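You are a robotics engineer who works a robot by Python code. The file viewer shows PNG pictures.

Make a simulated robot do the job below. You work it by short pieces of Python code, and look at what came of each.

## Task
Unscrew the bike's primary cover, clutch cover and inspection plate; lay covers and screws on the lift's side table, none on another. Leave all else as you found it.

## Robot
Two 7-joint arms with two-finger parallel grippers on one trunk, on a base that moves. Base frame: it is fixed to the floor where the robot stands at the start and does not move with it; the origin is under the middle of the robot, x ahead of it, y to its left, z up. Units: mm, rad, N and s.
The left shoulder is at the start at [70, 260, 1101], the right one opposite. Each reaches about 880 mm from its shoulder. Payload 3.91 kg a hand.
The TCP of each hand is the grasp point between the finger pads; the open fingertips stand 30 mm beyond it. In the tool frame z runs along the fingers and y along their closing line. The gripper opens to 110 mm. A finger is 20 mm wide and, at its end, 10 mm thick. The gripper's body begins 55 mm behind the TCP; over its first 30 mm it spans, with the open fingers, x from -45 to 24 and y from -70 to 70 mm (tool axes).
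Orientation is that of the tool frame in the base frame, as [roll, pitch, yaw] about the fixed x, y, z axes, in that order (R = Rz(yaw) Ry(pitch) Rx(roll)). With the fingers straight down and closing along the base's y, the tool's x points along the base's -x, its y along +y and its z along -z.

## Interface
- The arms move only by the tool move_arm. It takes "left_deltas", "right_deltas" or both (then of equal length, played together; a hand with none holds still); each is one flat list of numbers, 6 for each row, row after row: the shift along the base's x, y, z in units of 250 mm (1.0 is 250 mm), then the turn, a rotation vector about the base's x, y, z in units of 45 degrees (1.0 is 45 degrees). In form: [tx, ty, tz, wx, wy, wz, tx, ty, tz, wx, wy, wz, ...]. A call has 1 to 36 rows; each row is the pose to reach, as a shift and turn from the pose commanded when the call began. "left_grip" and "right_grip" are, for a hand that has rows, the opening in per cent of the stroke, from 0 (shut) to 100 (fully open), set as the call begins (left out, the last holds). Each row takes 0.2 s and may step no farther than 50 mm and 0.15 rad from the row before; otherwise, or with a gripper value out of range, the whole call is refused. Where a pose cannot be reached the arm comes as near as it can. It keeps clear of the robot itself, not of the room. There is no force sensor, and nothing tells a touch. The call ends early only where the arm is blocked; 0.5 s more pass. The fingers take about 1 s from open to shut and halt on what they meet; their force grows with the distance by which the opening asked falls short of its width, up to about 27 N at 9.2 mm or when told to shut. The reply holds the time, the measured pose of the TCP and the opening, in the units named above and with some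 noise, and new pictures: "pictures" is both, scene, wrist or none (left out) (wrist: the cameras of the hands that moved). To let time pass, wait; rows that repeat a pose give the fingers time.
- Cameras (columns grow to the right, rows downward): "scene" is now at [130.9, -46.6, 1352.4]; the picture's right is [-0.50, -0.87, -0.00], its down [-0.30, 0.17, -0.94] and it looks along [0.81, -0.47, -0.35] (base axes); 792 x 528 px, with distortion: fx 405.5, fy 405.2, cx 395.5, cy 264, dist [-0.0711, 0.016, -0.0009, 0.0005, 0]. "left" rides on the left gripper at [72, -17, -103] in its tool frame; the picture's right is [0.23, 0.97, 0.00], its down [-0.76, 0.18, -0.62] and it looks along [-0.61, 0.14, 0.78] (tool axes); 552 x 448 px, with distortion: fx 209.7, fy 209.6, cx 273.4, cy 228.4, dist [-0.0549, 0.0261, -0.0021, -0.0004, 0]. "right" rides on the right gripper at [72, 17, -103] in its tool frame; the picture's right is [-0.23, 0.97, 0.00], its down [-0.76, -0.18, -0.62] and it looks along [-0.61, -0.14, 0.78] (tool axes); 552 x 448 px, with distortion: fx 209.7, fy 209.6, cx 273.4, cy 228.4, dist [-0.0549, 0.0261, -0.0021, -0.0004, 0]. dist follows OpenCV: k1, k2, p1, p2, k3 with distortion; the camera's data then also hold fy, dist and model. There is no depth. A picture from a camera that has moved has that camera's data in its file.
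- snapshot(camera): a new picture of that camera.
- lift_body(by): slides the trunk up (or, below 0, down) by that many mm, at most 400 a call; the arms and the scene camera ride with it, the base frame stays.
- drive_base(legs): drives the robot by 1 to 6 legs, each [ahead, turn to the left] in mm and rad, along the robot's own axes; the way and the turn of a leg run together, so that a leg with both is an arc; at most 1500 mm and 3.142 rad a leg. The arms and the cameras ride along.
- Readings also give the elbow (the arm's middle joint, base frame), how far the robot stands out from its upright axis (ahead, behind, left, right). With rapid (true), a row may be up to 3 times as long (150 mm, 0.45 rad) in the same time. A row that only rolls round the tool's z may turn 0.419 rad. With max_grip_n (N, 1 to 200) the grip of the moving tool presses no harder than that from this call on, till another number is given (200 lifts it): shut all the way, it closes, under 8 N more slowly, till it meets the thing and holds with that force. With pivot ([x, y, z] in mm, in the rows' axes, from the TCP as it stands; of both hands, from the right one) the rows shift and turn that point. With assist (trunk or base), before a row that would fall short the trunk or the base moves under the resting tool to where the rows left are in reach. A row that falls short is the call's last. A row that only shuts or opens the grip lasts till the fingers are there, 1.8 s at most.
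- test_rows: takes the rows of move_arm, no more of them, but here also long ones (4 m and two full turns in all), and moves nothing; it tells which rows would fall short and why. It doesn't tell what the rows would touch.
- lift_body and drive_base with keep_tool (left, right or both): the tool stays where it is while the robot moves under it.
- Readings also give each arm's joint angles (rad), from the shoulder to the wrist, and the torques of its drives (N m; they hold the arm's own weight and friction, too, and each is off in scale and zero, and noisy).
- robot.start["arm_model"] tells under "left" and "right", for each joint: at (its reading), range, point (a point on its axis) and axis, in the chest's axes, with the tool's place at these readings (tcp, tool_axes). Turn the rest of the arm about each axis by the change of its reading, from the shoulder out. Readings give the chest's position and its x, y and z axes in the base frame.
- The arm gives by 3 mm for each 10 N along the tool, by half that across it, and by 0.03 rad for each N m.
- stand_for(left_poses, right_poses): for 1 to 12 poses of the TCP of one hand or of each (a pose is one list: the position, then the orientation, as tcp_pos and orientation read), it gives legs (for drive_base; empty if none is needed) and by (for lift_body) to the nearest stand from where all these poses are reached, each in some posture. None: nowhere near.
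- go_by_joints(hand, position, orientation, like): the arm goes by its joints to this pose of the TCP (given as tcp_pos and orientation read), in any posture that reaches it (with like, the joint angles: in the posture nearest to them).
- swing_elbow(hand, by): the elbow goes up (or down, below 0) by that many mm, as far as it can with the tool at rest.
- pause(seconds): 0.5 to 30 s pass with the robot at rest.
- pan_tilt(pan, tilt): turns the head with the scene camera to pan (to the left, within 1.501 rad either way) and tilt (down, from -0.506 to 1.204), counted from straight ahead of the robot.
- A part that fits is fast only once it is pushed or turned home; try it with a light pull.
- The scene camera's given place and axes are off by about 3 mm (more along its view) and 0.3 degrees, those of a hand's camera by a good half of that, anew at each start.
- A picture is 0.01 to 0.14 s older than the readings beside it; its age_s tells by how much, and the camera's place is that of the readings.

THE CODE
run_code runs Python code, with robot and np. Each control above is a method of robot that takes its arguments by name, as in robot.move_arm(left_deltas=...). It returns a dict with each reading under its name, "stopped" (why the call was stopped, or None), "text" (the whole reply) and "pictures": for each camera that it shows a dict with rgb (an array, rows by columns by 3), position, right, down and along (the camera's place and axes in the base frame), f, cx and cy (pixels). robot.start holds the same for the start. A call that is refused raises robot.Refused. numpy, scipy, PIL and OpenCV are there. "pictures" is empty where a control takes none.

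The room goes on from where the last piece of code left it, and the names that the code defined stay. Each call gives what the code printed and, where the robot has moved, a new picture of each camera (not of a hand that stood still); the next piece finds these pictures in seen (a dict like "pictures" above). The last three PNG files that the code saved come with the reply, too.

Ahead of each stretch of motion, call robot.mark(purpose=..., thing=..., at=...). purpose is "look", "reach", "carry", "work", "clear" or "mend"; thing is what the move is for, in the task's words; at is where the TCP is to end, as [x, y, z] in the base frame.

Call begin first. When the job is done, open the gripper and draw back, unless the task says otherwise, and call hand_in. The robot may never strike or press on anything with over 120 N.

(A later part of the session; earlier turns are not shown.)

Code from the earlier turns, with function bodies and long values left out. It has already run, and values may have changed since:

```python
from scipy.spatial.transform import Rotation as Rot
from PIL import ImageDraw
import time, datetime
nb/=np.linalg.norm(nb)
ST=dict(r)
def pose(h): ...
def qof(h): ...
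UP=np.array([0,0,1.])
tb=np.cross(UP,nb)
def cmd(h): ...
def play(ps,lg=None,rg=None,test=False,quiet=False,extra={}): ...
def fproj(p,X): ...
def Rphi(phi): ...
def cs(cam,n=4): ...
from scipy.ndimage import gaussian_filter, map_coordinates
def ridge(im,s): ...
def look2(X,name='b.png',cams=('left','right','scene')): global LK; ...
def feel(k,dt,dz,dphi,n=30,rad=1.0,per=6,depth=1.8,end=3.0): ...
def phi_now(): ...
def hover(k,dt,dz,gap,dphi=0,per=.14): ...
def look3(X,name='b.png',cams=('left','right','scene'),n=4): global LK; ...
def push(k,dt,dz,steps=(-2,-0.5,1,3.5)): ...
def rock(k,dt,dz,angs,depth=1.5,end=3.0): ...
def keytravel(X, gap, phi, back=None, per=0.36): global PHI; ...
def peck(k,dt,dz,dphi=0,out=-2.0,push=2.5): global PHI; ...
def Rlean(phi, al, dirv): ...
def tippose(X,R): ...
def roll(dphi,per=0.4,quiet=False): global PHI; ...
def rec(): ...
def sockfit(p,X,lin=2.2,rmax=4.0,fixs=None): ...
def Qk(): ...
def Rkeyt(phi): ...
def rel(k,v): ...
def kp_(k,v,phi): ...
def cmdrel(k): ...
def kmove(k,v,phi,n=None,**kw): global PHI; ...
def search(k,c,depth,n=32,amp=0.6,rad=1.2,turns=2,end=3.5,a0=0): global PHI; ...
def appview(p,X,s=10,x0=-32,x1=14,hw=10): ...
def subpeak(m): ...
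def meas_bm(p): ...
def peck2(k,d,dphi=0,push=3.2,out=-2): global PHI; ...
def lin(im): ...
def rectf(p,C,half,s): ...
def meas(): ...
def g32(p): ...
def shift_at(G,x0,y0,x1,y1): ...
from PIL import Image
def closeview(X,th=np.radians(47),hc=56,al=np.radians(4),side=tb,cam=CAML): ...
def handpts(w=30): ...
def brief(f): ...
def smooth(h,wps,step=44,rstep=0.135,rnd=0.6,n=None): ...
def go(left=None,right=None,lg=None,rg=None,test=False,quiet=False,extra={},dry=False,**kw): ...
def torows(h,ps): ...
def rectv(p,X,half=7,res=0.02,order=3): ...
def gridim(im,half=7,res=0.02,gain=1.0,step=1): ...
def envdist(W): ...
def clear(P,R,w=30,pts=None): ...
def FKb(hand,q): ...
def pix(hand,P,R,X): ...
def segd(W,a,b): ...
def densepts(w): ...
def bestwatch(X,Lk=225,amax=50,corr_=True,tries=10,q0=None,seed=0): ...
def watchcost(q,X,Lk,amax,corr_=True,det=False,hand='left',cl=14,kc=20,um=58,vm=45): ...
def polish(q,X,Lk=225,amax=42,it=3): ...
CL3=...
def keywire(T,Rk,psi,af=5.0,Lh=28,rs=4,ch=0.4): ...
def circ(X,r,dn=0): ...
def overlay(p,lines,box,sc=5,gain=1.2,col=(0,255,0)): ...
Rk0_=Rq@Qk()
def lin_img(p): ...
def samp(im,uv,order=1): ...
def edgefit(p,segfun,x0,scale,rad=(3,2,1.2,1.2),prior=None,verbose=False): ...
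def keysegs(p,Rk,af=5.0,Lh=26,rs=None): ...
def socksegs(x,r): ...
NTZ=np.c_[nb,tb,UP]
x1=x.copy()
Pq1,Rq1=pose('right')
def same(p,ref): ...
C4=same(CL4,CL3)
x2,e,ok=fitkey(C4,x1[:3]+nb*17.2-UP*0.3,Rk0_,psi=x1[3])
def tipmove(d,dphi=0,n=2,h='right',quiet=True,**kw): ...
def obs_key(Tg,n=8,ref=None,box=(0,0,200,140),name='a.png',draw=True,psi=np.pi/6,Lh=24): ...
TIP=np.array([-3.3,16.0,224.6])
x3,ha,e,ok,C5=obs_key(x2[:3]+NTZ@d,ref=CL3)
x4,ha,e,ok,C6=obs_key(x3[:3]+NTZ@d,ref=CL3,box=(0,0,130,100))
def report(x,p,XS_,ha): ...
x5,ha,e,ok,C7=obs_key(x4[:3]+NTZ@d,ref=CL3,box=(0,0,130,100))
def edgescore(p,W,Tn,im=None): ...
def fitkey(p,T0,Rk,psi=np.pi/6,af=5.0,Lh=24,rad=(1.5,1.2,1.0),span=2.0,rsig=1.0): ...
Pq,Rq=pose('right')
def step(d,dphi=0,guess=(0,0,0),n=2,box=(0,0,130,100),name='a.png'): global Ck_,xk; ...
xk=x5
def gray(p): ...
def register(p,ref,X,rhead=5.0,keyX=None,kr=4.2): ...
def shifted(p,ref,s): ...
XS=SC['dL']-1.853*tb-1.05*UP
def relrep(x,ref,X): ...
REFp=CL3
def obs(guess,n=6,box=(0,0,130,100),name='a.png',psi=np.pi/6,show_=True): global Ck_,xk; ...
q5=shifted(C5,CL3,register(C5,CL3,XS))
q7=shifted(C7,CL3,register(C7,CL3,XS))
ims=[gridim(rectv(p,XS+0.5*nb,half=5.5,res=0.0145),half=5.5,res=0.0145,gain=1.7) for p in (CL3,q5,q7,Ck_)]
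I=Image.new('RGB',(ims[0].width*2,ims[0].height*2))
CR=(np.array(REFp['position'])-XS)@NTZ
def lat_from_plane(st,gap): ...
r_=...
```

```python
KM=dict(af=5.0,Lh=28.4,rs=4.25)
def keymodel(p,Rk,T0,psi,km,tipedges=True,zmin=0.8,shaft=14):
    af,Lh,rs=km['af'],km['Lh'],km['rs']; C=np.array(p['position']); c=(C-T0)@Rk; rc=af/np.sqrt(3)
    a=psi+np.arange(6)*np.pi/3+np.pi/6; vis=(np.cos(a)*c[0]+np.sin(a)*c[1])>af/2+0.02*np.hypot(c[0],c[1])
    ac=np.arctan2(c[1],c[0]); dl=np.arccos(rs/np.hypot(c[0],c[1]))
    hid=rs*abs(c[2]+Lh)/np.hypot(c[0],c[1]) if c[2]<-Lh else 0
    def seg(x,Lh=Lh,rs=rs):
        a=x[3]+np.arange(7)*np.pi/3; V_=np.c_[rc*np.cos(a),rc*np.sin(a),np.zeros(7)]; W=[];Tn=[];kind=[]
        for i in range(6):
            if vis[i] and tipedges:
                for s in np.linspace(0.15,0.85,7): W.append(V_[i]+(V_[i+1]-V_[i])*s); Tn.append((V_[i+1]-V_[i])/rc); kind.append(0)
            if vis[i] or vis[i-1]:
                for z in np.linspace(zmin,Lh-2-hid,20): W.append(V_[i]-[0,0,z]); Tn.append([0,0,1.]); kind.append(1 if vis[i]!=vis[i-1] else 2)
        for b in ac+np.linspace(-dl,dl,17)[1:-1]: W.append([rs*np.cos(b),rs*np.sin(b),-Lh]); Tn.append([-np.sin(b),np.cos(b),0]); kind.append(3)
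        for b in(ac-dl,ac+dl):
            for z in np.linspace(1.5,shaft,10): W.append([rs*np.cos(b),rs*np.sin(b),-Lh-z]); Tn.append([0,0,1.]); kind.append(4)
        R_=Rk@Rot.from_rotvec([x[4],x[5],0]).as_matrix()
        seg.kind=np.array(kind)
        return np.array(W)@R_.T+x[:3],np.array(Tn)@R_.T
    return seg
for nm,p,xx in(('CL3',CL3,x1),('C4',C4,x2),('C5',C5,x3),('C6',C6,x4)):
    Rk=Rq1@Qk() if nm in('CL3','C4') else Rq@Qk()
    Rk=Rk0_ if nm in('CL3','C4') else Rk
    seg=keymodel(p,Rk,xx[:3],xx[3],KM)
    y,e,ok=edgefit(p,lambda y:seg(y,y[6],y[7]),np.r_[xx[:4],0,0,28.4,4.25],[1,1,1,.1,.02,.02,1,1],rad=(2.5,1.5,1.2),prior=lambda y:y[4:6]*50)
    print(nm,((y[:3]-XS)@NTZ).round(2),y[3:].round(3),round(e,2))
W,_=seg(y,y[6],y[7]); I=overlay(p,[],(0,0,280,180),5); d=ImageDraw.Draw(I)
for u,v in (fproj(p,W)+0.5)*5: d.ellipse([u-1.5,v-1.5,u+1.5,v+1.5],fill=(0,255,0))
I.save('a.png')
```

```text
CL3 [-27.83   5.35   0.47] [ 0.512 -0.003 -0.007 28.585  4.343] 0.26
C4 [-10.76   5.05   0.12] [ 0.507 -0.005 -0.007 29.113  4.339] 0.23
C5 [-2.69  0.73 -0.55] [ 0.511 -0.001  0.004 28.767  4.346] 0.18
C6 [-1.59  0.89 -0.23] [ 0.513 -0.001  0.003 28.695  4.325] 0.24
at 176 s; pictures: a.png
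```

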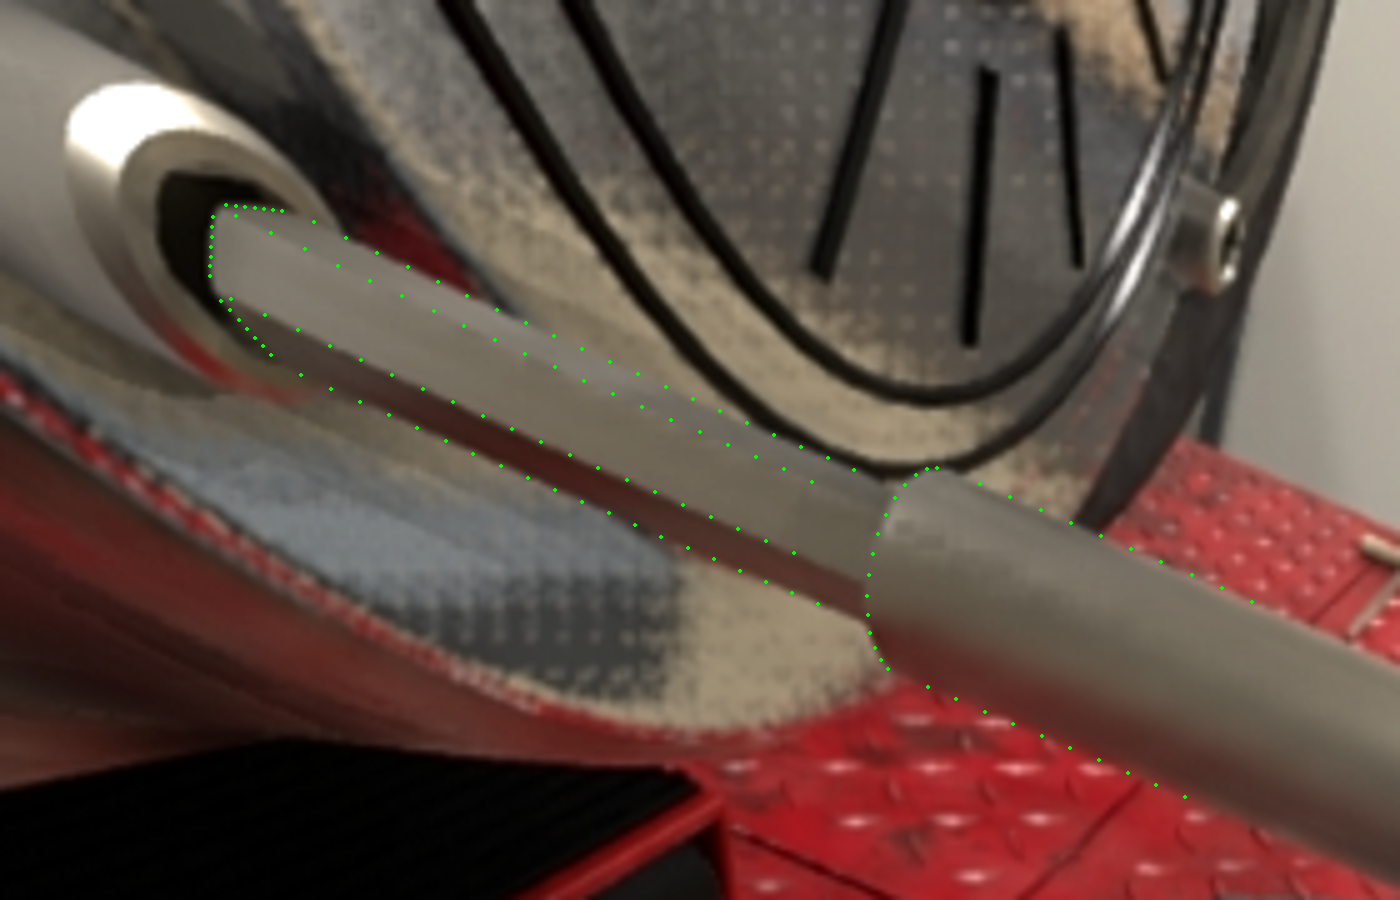

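```python
KM=dict(af=5.0,Lh=28.7,rs=4.34)
def fitkey(p,T0,Rk,psi=np.pi/6,rad=(1.5,1.2,1.0),span=2.0,rsig=1.0,inside=False,km=None):
    km=km or KM
    seg=keymodel(p,Rk,T0,psi,km,tipedges=not inside,zmin=6 if inside else 0.8); x0=np.r_[T0,psi,0,0]
    C=np.array(p['position']); rv=(T0-C)/np.linalg.norm(T0-C); e1=np.cross(rv,Rk[:,2]); e1/=np.linalg.norm(e1); e2=np.cross(e1,Rk[:,2]); e3=Rk[:,2]
    im=gaussian_filter(lin_img(p)**(1/1.5),(0.7,0.7,0)); W0,Tn=seg(x0); kd=seg.kind
    uv=fproj(p,W0); d=fproj(p,W0+0.05*Tn)-uv; d/=np.linalg.norm(d,axis=1)[:,None]; nn=np.c_[-d[:,1],d[:,0]]
    cen=fproj(p,T0-2*e3)[0]; sg=np.sign(((cen-uv)*nn).sum(1))
    J=[(fproj(p,W0+0.5*e)-fproj(p,W0-0.5*e)) for e in(e1,e2,e3)]
    wt=np.where(kd==0,2.0,np.where(kd==3,2.0,1.0))
    def sc(a):
        q=uv+a[0]*J[0]+a[1]*J[1]+a[2]*J[2]; g=samp(im,q+0.7*nn)-samp(im,q-0.7*nn); m=np.minimum(np.linalg.norm(g,axis=1),0.08)
        m=np.where(kd==0,np.clip(g.sum(1)*sg/1.7,-0.04,0.08),m); return (m*wt).mean()
    a=np.zeros(3)
    for it in range(2):
        a[0]=max(np.arange(-span,span+.01,0.08),key=lambda v:sc([v,a[1],a[2]]))
        c=max(((u_,v_) for u_ in np.arange(-span*0.75,span*0.75+.01,0.3) for v_ in np.arange(-span*1.5,span*1.5+.01,0.2)),key=lambda w:sc([a[0],w[0],w[1]])-0.0004*(w[0]**2+w[1]**2)); a[1:]=c
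    x0[:3]+=a[0]*e1+a[1]*e2+a[2]*e3
    x,e,ok=edgefit(p,seg,x0,[1,1,1,.1,.02,.02],rad=rad,prior=lambda y:np.r_[y[4:]*100,(y[:3]-T0)@rv*0.5/rsig,(y[3]-psi)*5])
    return x,e,ok
t0=time.time(); r_,st=obs([-1.5,0,0.2],name='a.png'); print(time.time()-t0)
for i in range(5):
    e=np.hypot(r_[1],r_[2])
    if e<0.17 and r_[0]>-1.0: break
    d=np.array([(-0.6-r_[0])*0.7,-r_[1]*0.7,-r_[2]*0.7+0.05])
    print('move',d.round(2)); tipmove(d,n=1); r_,st=obs(r_+d,name='b.png')
```

```text
rel [-2.08  0.46  0.18] plane [-1.23 -0.6 ] hex -0.3 e 0.23 tq4,7 4.06 0.01 w 15.8 kin [0.2 1.5 3.1] cmd [0.8 0.9 4.3]
2.379685640335083
move [ 1.04 -0.32 -0.08]
rel [-1.31 -0.95 -0.07] plane [-2.03 -0.56] hex -0.2 e 0.22 tq4,7 3.85 0.03 w 15.8 kin [1.9 1.  3.4] cmd [1.8 0.6 4.2]
move [0.5  0.66 0.1 ]
rel [-1.07 -0.32 -0.02] plane [-1.19 -0.42] hex -0.2 e 0.23 tq4,7 3.44 0.07 w 15.8 kin [2.1 0.6 2.6] cmd [2.3 1.2 4.3]
move [0.33 0.22 0.07]
rel [-0.91  0.12  0.3 ] plane [-0.61 -0.03] hex 0.0 e 0.23 tq4,7 4.01 0.0 w 15.8 kin [2.1 0.8 3. ] cmd [2.6 1.5 4.4]
move [ 0.22 -0.09 -0.16]
rel [-0.93  0.18  0.32] plane [-0.57 -0.02] hex -0.1 e 0.23 tq4,7 3.75 0.02 w 15.8 kin [2.1 0.8 3. ] cmd [2.9 1.4 4.2]
move [ 0.23 -0.12 -0.18]
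rel [-0.83  0.06  0.25] plane [-0.61 -0.05] hex -0.1 e 0.21 tq4,7 3.94 -0.01 w 15.8 kin [2.1 0.8 3. ] cmd [3.1 1.3 4. ]
at 178 s; pictures: scene, a.png, b.png
```

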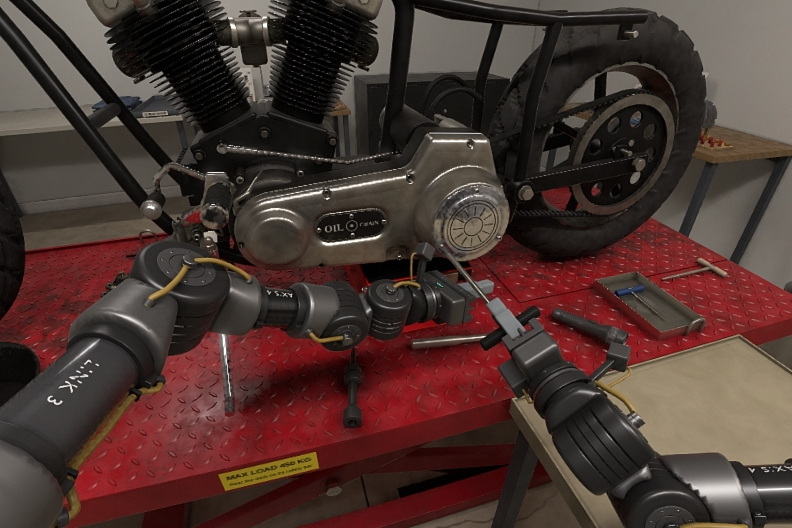

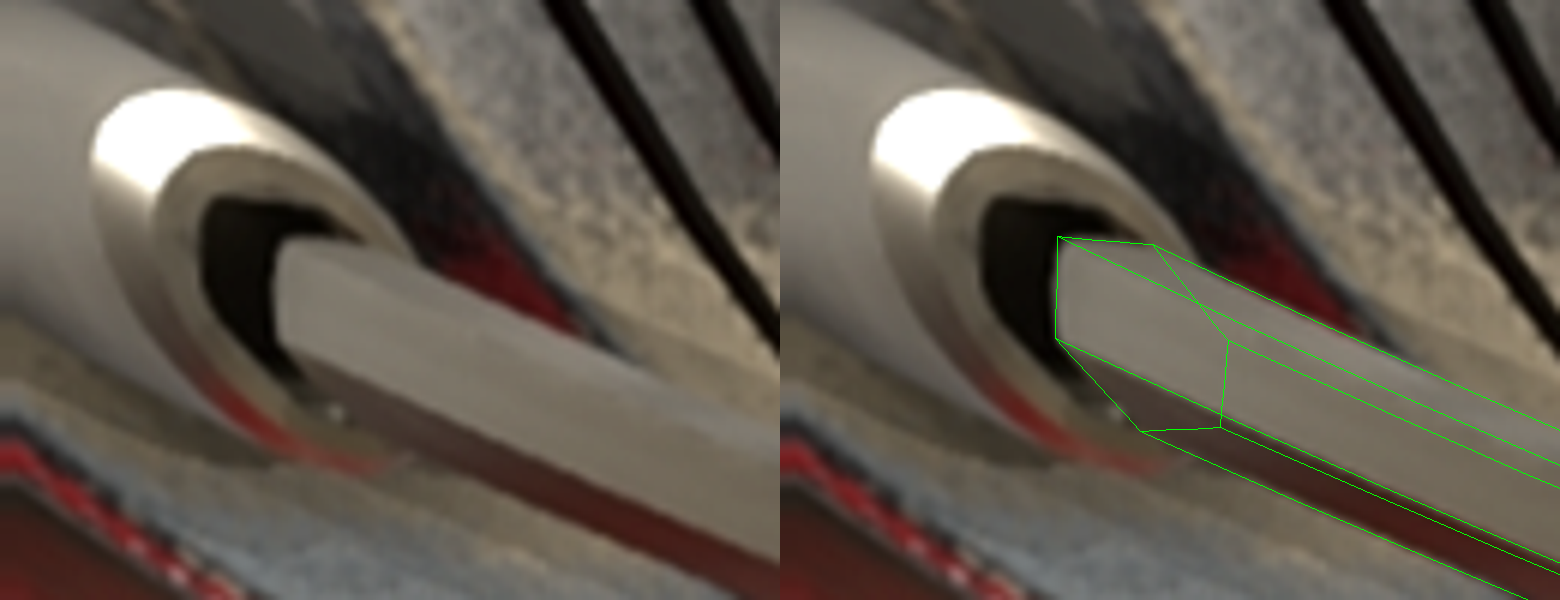

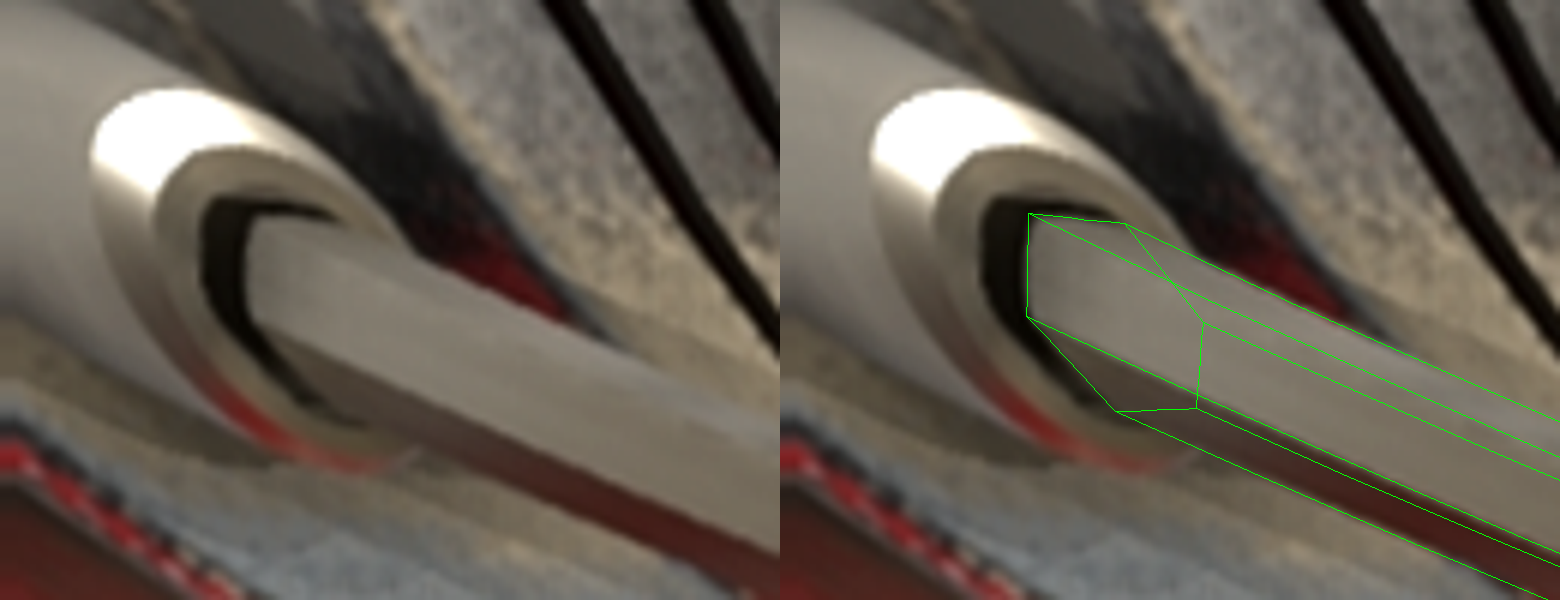

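```python
Pq,Rq=pose('right')
for nm,p in(('q7',q7),('now',Ck_)):
  for g in([0,-.4,-.3],[-1,.4,0.1]):
    x,e,ok=fitkey(p,XS+NTZ@np.array(g),Rq@Qk(),rsig=3); print(nm,[v.round(2) for v in relrep(x,CL3,XS)],round(e,3),x[4:].round(4))
```

```text
q7 [array([-0.37, -0.18, -0.3 ]), array([-0.47, -0.44])] 0.186 [ 0.003 -0.001]
q7 [array([-0.38, -0.17, -0.3 ]), array([-0.47, -0.44])] 0.192 [ 0.003 -0.001]
now [array([-0.83,  0.06,  0.25]), array([-0.61, -0.05])] 0.206 [-0.011 -0.007]
now [array([-0.87,  0.09,  0.26]), array([-0.61, -0.05])] 0.207 [-0.012 -0.007]
at 178 s; pictures: none, as the robot has not moved
```

```python
tipmove([1.0,0.5,0.0],n=1); r_,st=obs([0,0,0],name='a.png')
```

```text
rel [-0.64  0.4  -0.05] plane [-0.11 -0.28] hex -0.4 e 0.24 tq4,7 3.61 -0.05 w 15.8 kin [2.5 1.3 4.6] cmd [4.1 1.8 4. ]
at 178 s; pictures: scene, a.png
```

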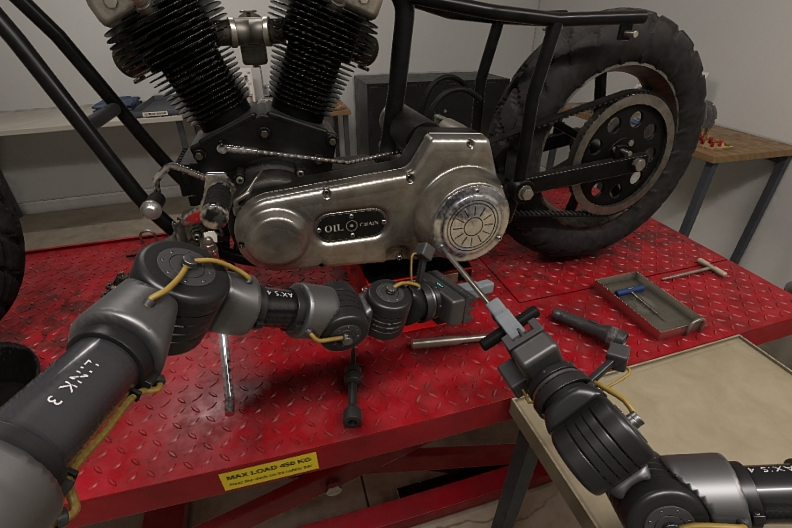

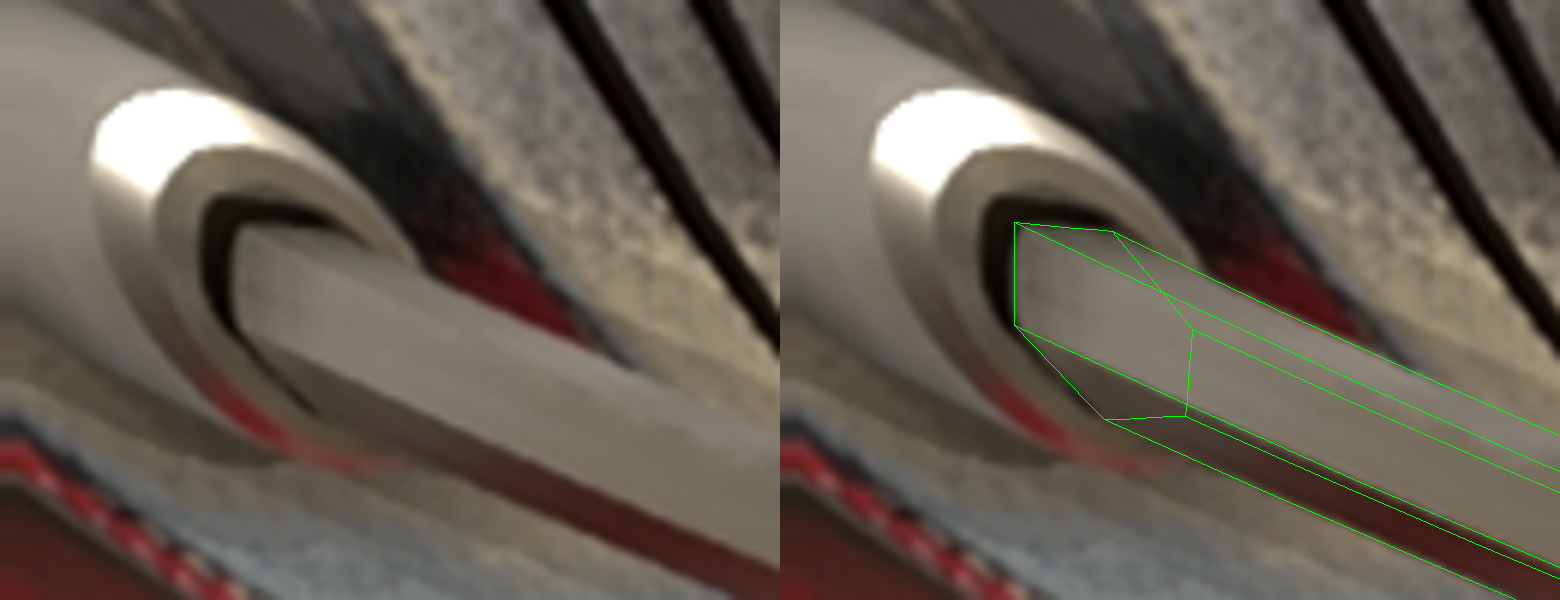

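```python
tipmove([1.5,0.0,0.8],n=1); r_,st=obs([0,0,0],name='a.png')
```

```text
rel [ 0.3   0.36 -0.53] plane [ 0.59 -0.42] hex -1.0 e 0.21 tq4,7 2.77 -0.04 w 15.8 kin [3.3 1.2 4.3] cmd [5.6 1.8 4.8]
at 179 s; pictures: scene, a.png
```

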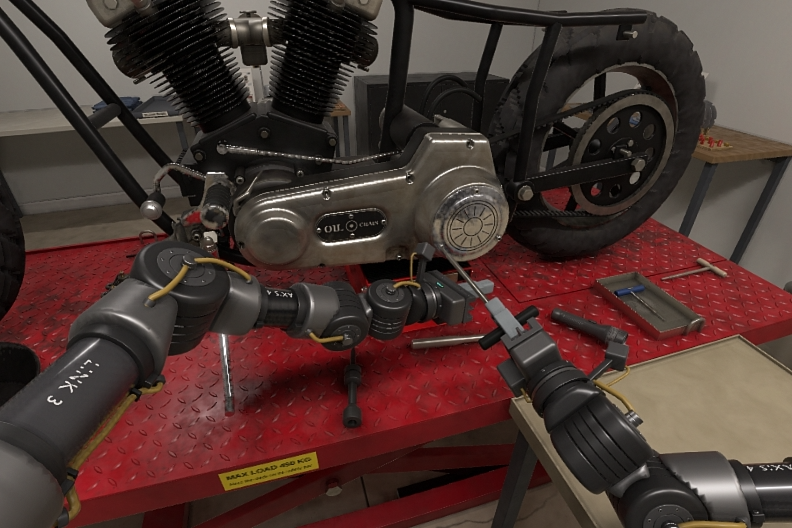

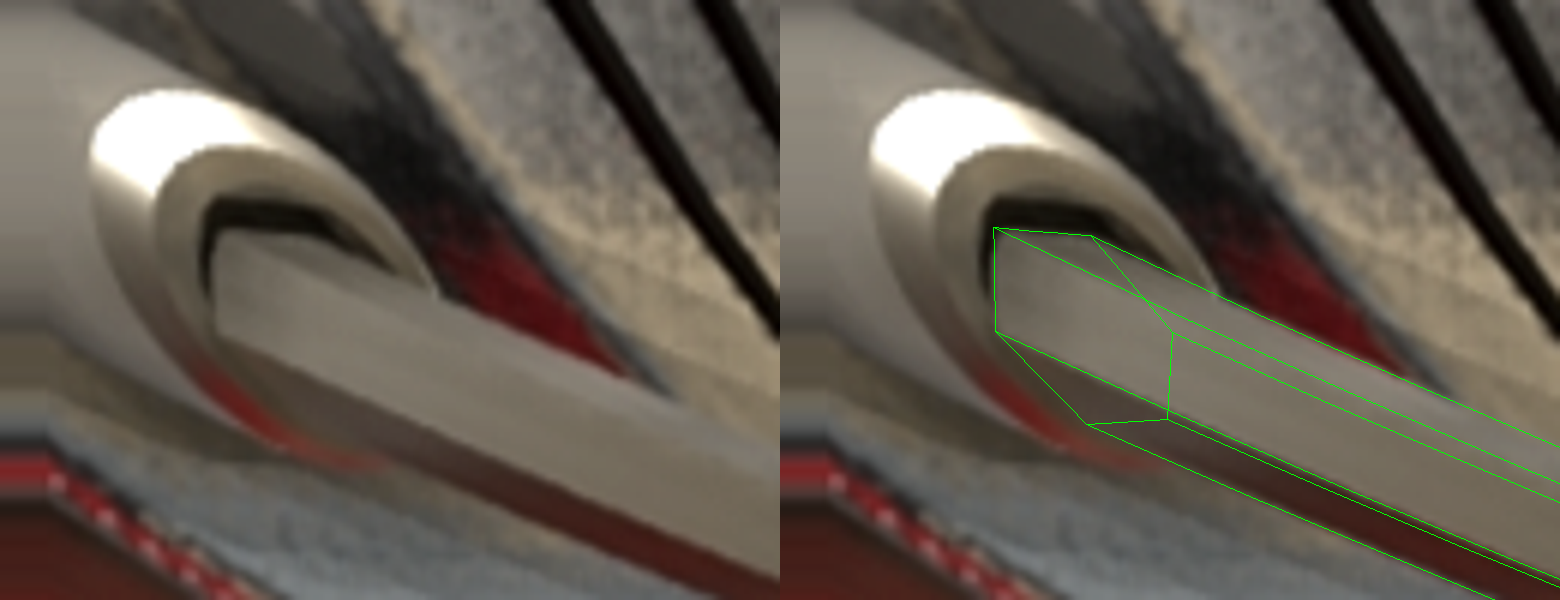

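```python
HIST=[]
sg=1; acc=0
for i in range(6):
    d=np.array([-0.6 if i==0 else 0,-st[0]*1.0,-st[1]*1.0+0.2]); dphi=sg*0.1-acc; acc+=dphi; sg=-sg
    tipmove(d,dphi,n=1); r_,st=obs([0,st[0],st[1]],name='a.png'); HIST.append((r_,st,Ck_))
    if r_[0]>0.9: break
I=Image.new('RGB',(520*3,400*2))
for i,(a,b,p) in enumerate(HIST): I.paste(overlay(p,[],(0,0,130,100),4),(520*(i%3),400*(i//3)))
I.save('b.png')
```

```text
rel [ 0.15  0.76 -0.59] plane [ 0.87 -0.53] hex 4.8 e 0.24 tq4,7 2.61 0.03 w 15.8 kin [2.2 0.7 3.9] cmd [5.  1.2 5.5]
rel [ 0.87 -0.28 -0.46] plane [ 0.4  -0.14] hex -5.9 e 0.31 tq4,7 2.39 -0.01 w 15.8 kin [3.3 3.9 4.8] cmd [5.  0.3 6.2]
rel [ 0.02  0.73 -0.48] plane [ 0.75 -0.48] hex 5.1 e 0.27 tq4,7 2.67 -0.05 w 15.8 kin [1.9 2.7 4.8] cmd [ 5.  -0.1  6.5]
rel [ 0.65 -0.3  -0.14] plane [0.22 0.1 ] hex -5.7 e 0.29 tq4,7 2.44 -0.02 w 15.8 kin [1.9 3.3 5.2] cmd [ 5.  -0.9  7.2]
rel [0.37 0.08 0.06] plane [0.37 0.19] hex 5.5 e 0.29 tq4,7 3.22 0.01 w 15.8 kin [4.3 1.4 5.3] cmd [ 5.  -1.1  7.3]
rel [ 3.45 -0.73  1.43] plane [1.89 2.53] hex -9.1 e 0.31 tq4,7 2.75 -0.05 w 15.8 kin [4.4 1.7 5.7] cmd [ 5.  -1.5  7.3]
at 183 s; pictures: scene, right, a.png, b.png
```

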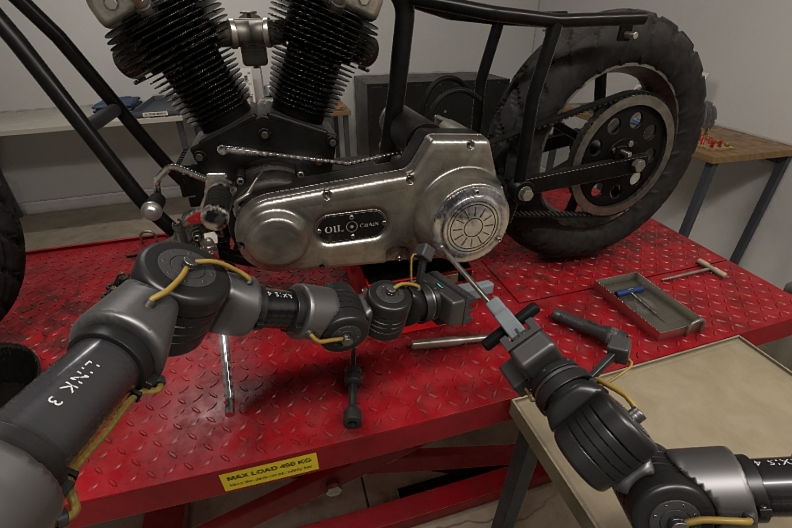

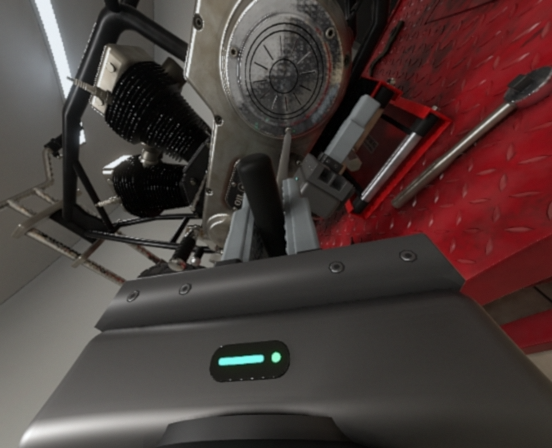

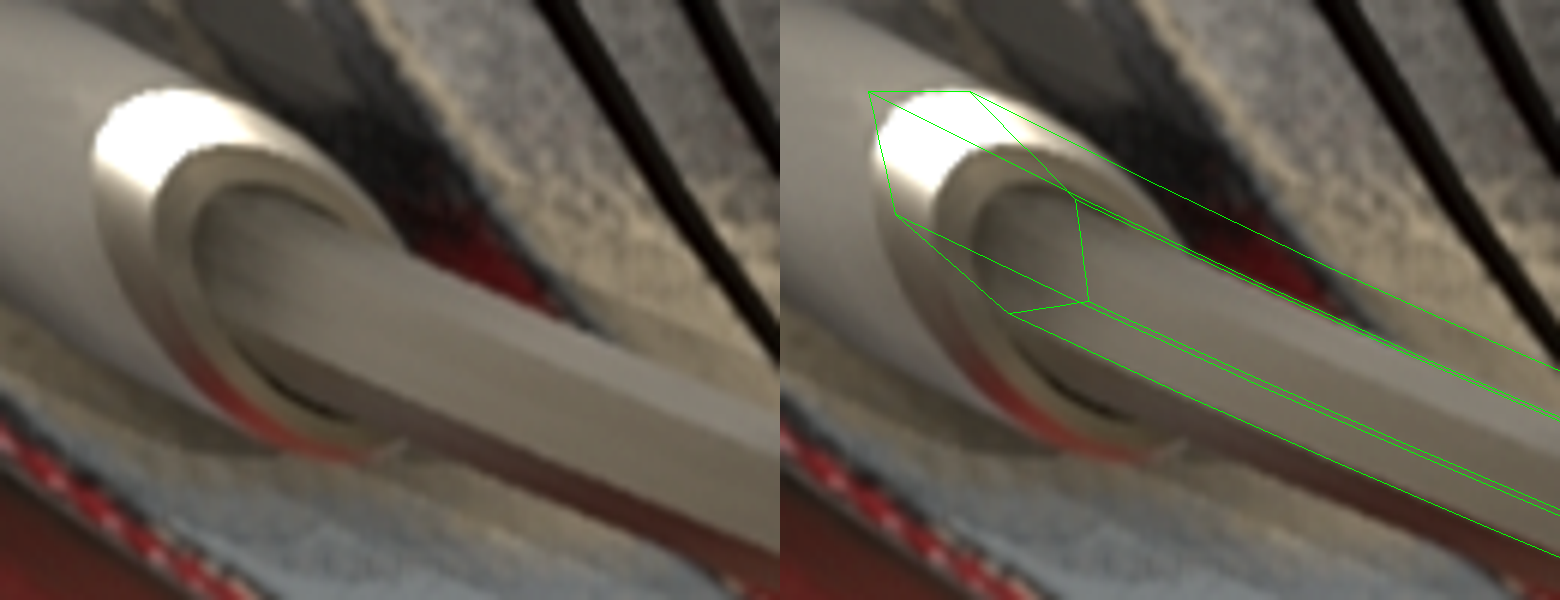

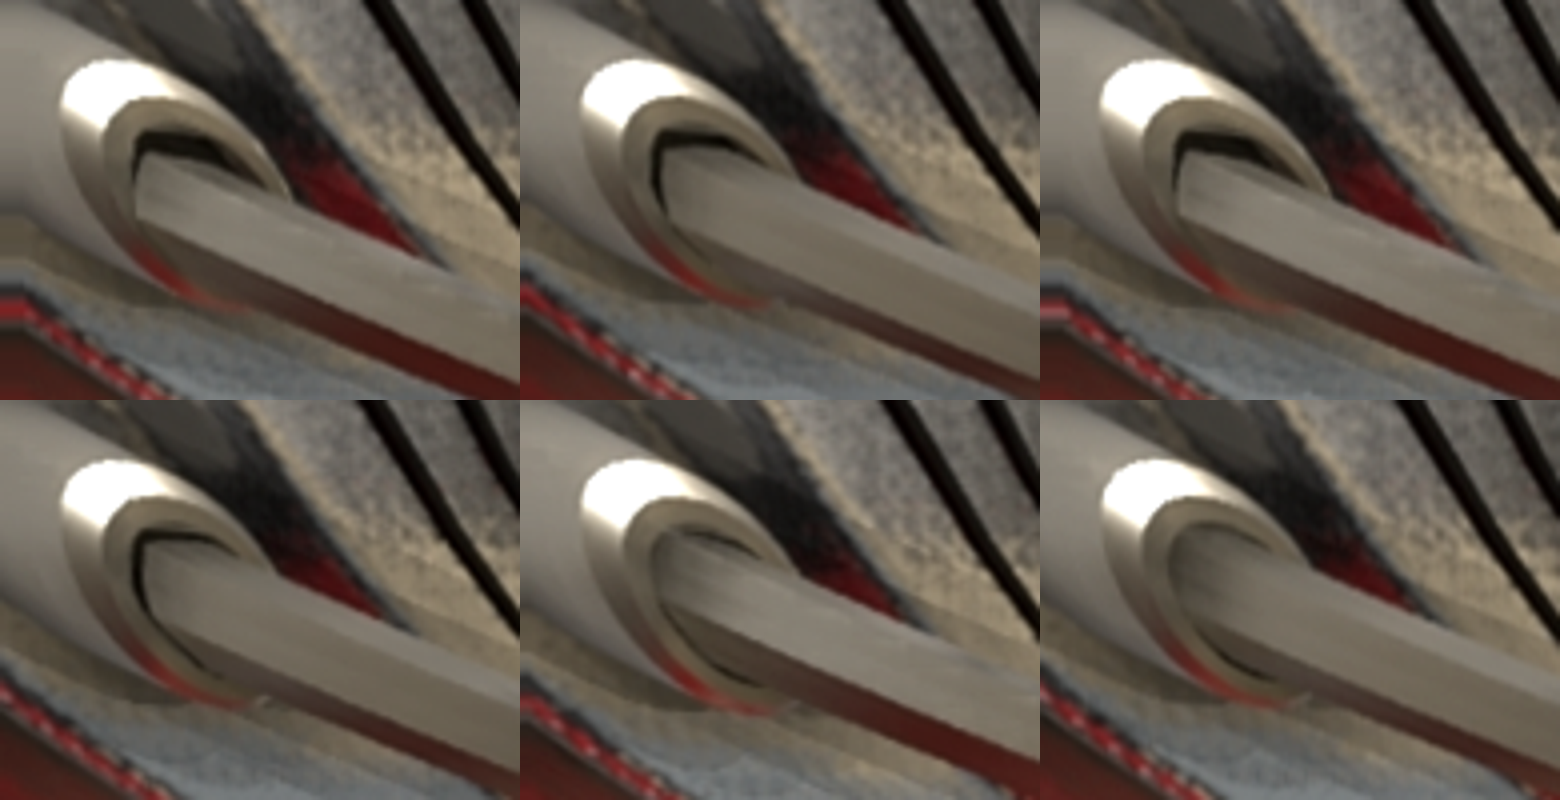

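```python
def obs(guess,n=6,box=(0,0,130,100),name='a.png',psi=np.pi/6,show_=True,inside=False,span=2.0,reg=True):
    global xk,Ck_
    p=cs('left',n); s=register(p,REFp,XS) if reg else np.zeros(2); q=shifted(p,REFp,s); Pq,Rq=pose('right'); Rk=Rq@Qk()
    x,e,ok=fitkey(q,XS+NTZ@np.array(guess,float),Rk,psi=psi,inside=inside,span=span); r_,st=relrep(x,REFp,XS)
    Rk=Rk@Rot.from_rotvec([x[4],x[5],0]).as_matrix(); v=Rk@np.array([np.cos(x[3]),np.sin(x[3]),0]); ha=(np.degrees(np.arctan2(-v@UP,-v@tb))+30)%60-30
    Pc,Rc_=cmd('right')
    print('rel',r_.round(2),'plane',st.round(2),'hex',round(ha,1),'e',round(e,2),'tq4,7',ST['right_joint torques'][3],ST['right_joint torques'][6],'w',ST['right_gripper_width'],'kin',((Pq+Rq@TIP-XS)@NTZ).round(1),'cmd',((Pc+Rc_@TIP-XS)@NTZ).round(1),'sh',s.round(1))
    xk,Ck_=x,q
    if show_:
        sc=int(780/(box[2]-box[0])); a=overlay(q,[],box,sc); b=overlay(q,keywire(x[:3],Rk,x[3],ch=0,Lh=28.0),box,sc)
        I=Image.new('RGB',(a.width*2,a.height)); I.paste(a,(0,0)); I.paste(b,(a.width,0)); I.save(name)
    return r_,st
tipmove([4.0,0,0],0.1,n=2); r_,st=obs([3,0,0],inside=True,box=(0,0,195,140),span=1.4)
Pq,Rq=pose('right'); print('TIP now',(XS+nb*(r_[0]+2.5)-Pq)@Rq, 'TCP rel',(Pq-XS)@NTZ, qof('right'))
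```

```text
rel [4.25 0.03 0.09] plane [3.16 1.52] hex -0.4 e 0.31 tq4,7 2.91 -0.02 w 15.8 kin [ 6.6 -2.5  5.8] cmd [ 9.  -1.5  7.3] sh [-5.4  2. ]
TIP now [ -8.356  19.831 224.444] TCP rel [-218.576   -3.84     7.285] [ 1.307  0.503 -1.918  2.091  1.009 -0.857 -1.312]
at 184 s; pictures: scene, right, a.png
```

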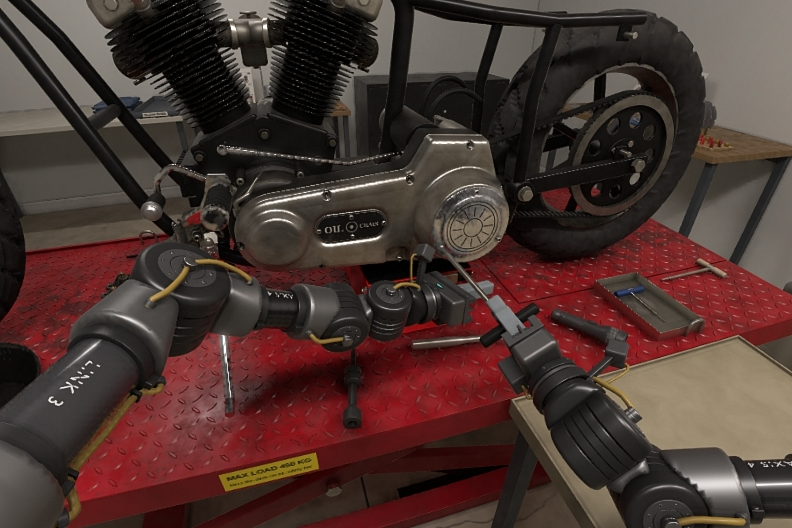

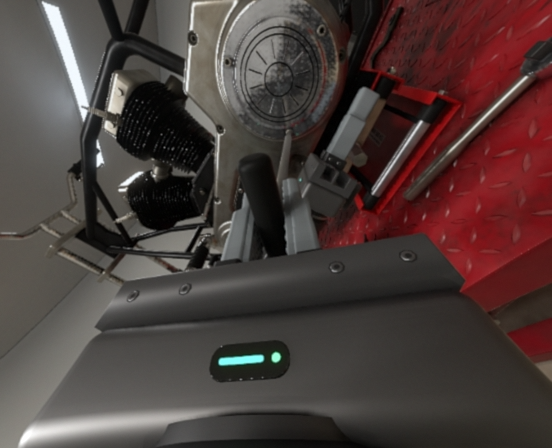

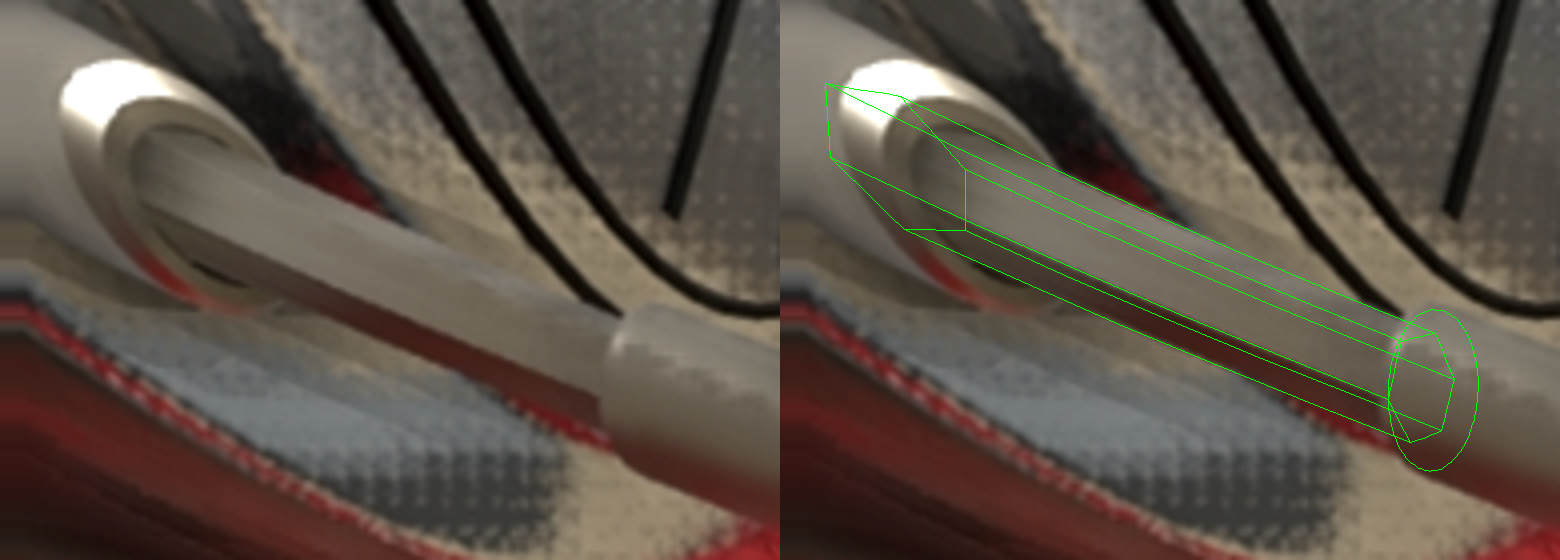

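```python
Pc,Rc_=cmd('right'); PHI=phi_now(); print(PHI)
Pax=XS+nb*(((Pc-XS)@nb)-0.6)
robot.mark(purpose='work',thing='unscrew clutch cover screw',at=[float(v) for v in Pax])
go(right=[(Pax,Rphi(PHI))],n=4)
TIP=np.array([0,0,225.4])
r_,st=obs([4.2,0,0],inside=True,box=(0,0,195,140),span=1.0,name='a.png')
for i in range(3):
    PHI-=0.15; play({'right':[(Pax,Rphi(PHI))]},quiet=True); print(round(phi_now()-PHI,3),end=' ')
    r_,st=obs([4.2,0,0],inside=True,box=(0,0,195,140),span=1.0,name='b.png')
```

```text
1.0600715818664903
right t 185.3 pos [ 609.9 -588.3  975. ] err [-0.8  1.6  0.2] rot err [ 0.003 -0.008 -0.004] w 15.9 q [ 1.3   0.48 -1.9   2.1   1.01 -0.94 -1.34]
rel [ 4.88 -0.37 -0.17] plane [3.22 1.48] hex -0.5 e 0.16 tq4,7 3.3 0.05 w 15.9 kin [8.  0.9 2.1] cmd [ 8.6 -0.   0. ] sh [-1.  3.]
0.0 rel [3.73 0.44 0.18] plane [3.18 1.45] hex -8.4 e 0.17 tq4,7 3.05 0.02 w 15.9 kin [7.9 1.4 2.1] cmd [ 8.6 -0.   0. ] sh [-4.7 -1.5]
0.0 rel [ 4.79 -0.31 -0.05] plane [3.21 1.56] hex -17.0 e 0.18 tq4,7 2.85 -0.07 w 15.9 kin [8.  1.8 1.4] cmd [ 8.6 -0.   0. ] sh [-1.3  2.8]
0.0 rel [ 4.71 -0.33 -0.06] plane [3.15 1.53] hex -26.1 e 0.18 tq4,7 3.51 0.01 w 15.9 kin [7.9 1.2 1. ] cmd [ 8.6 -0.   0. ] sh [-2.8  2.9]
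at 187 s; pictures: scene, right, a.png, b.png
```

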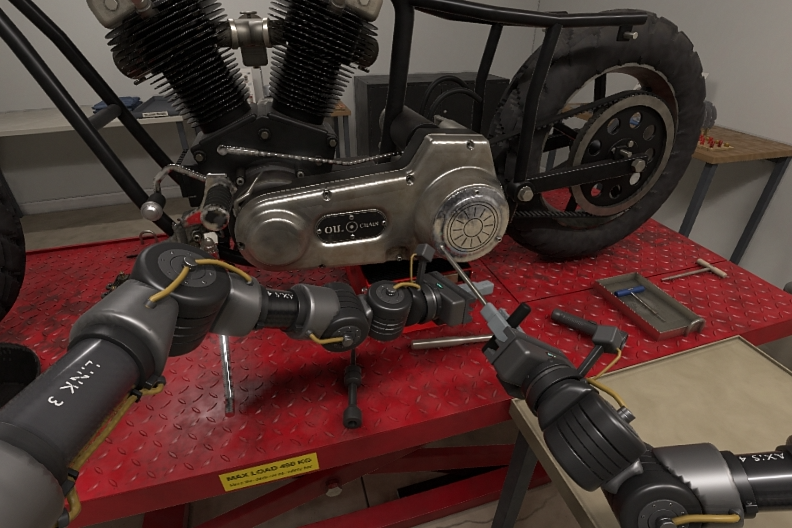

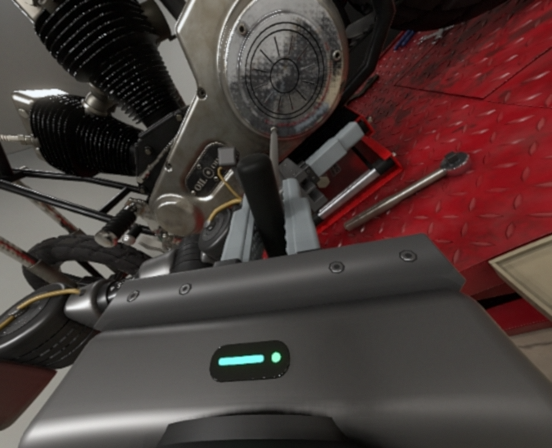

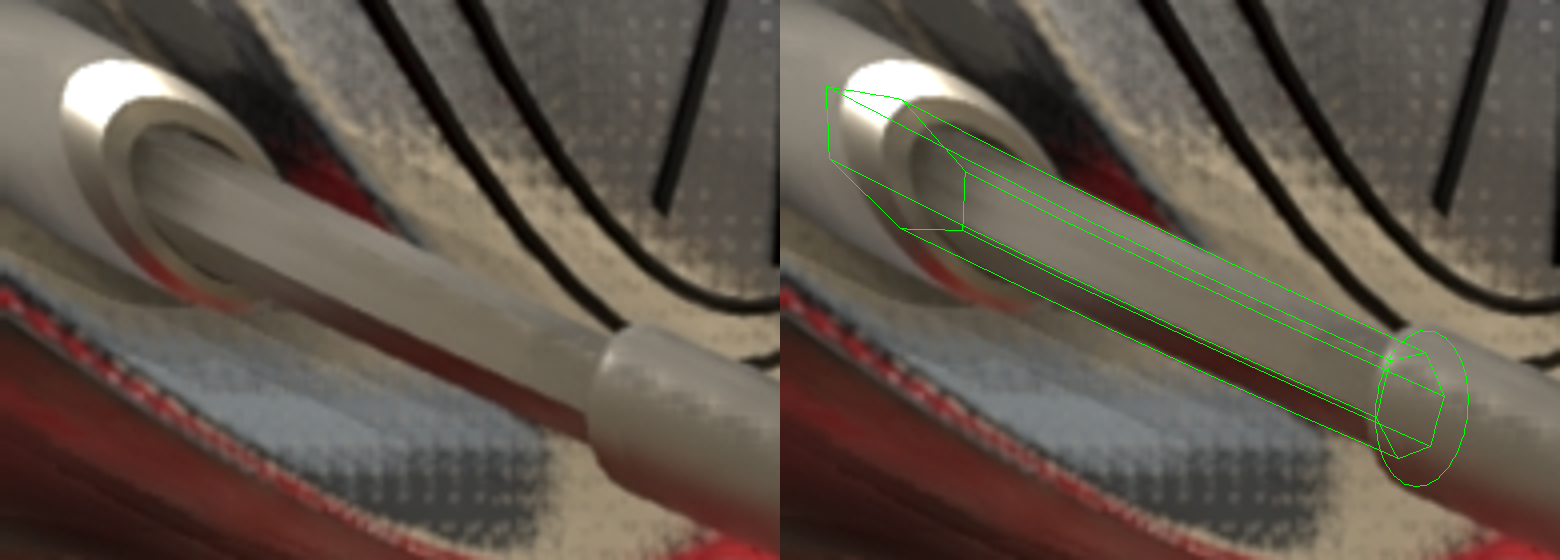

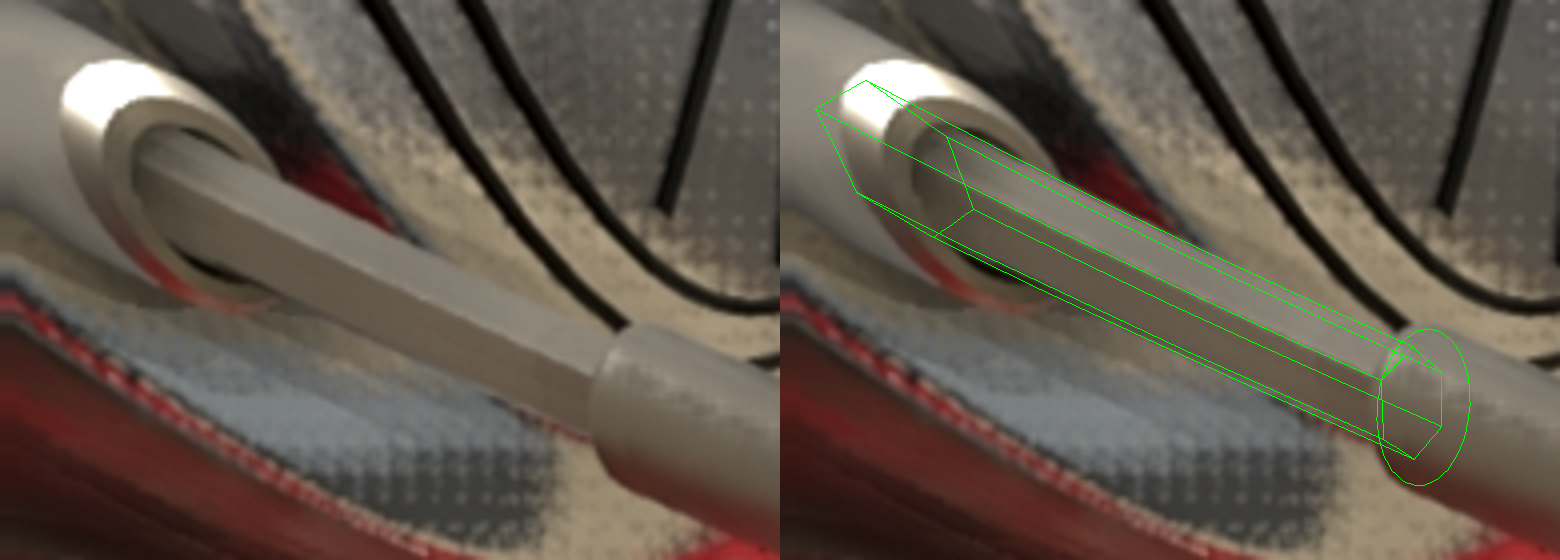

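```python
H0=Ck_
for i in range(2):
    play({'right':[(Pax,Rphi(PHI-0.262)),(Pax,Rphi(PHI-0.524))]},quiet=True); PHI-=0.524
    r_,st=obs([4.2,0,0],inside=True,box=(0,0,195,140),span=1.0,name='b.png')
    if i==0: H1=Ck_
H2=Ck_; print(qof('right'))
ims=[gridim(rectv(p,XS+0.5*nb,half=5.5,res=0.021),half=5.5,res=0.021,gain=1.7) for p in (H0,H1,H2)]
I=Image.new('RGB',(ims[0].width*3,ims[0].height))
for i,im in enumerate(ims): I.paste(im,(im.width*i,0))
I.save('a.png')
a=gray(H0)[:140,:200]; b=gray(H2)[:140,:200]
Image.fromarray(np.clip(np.dstack([a,b,b])*300,0,255).astype(np.uint8)).resize((1400,980),Image.BICUBIC).save('c.png')
```

```text
rel [ 5.24 -0.56 -0.11] plane [3.28 1.65] hex 4.1 e 0.2 tq4,7 2.41 -0.03 w 15.9 kin [7.8 1.8 1.2] cmd [ 8.6 -0.   0. ] sh [0.9 5.2]
rel [ 5.6  -0.74 -0.17] plane [3.36 1.7 ] hex -27.0 e 0.2 tq4,7 2.37 0.07 w 15.9 kin [7.6 2.2 0.9] cmd [ 8.6 -0.   0. ] sh [3.2 7.2]
[ 1.44   0.44  -2.112  2.1    1.134 -0.97  -2.761]
at 189 s; pictures: scene, right, b.png, a.png, c.png
```

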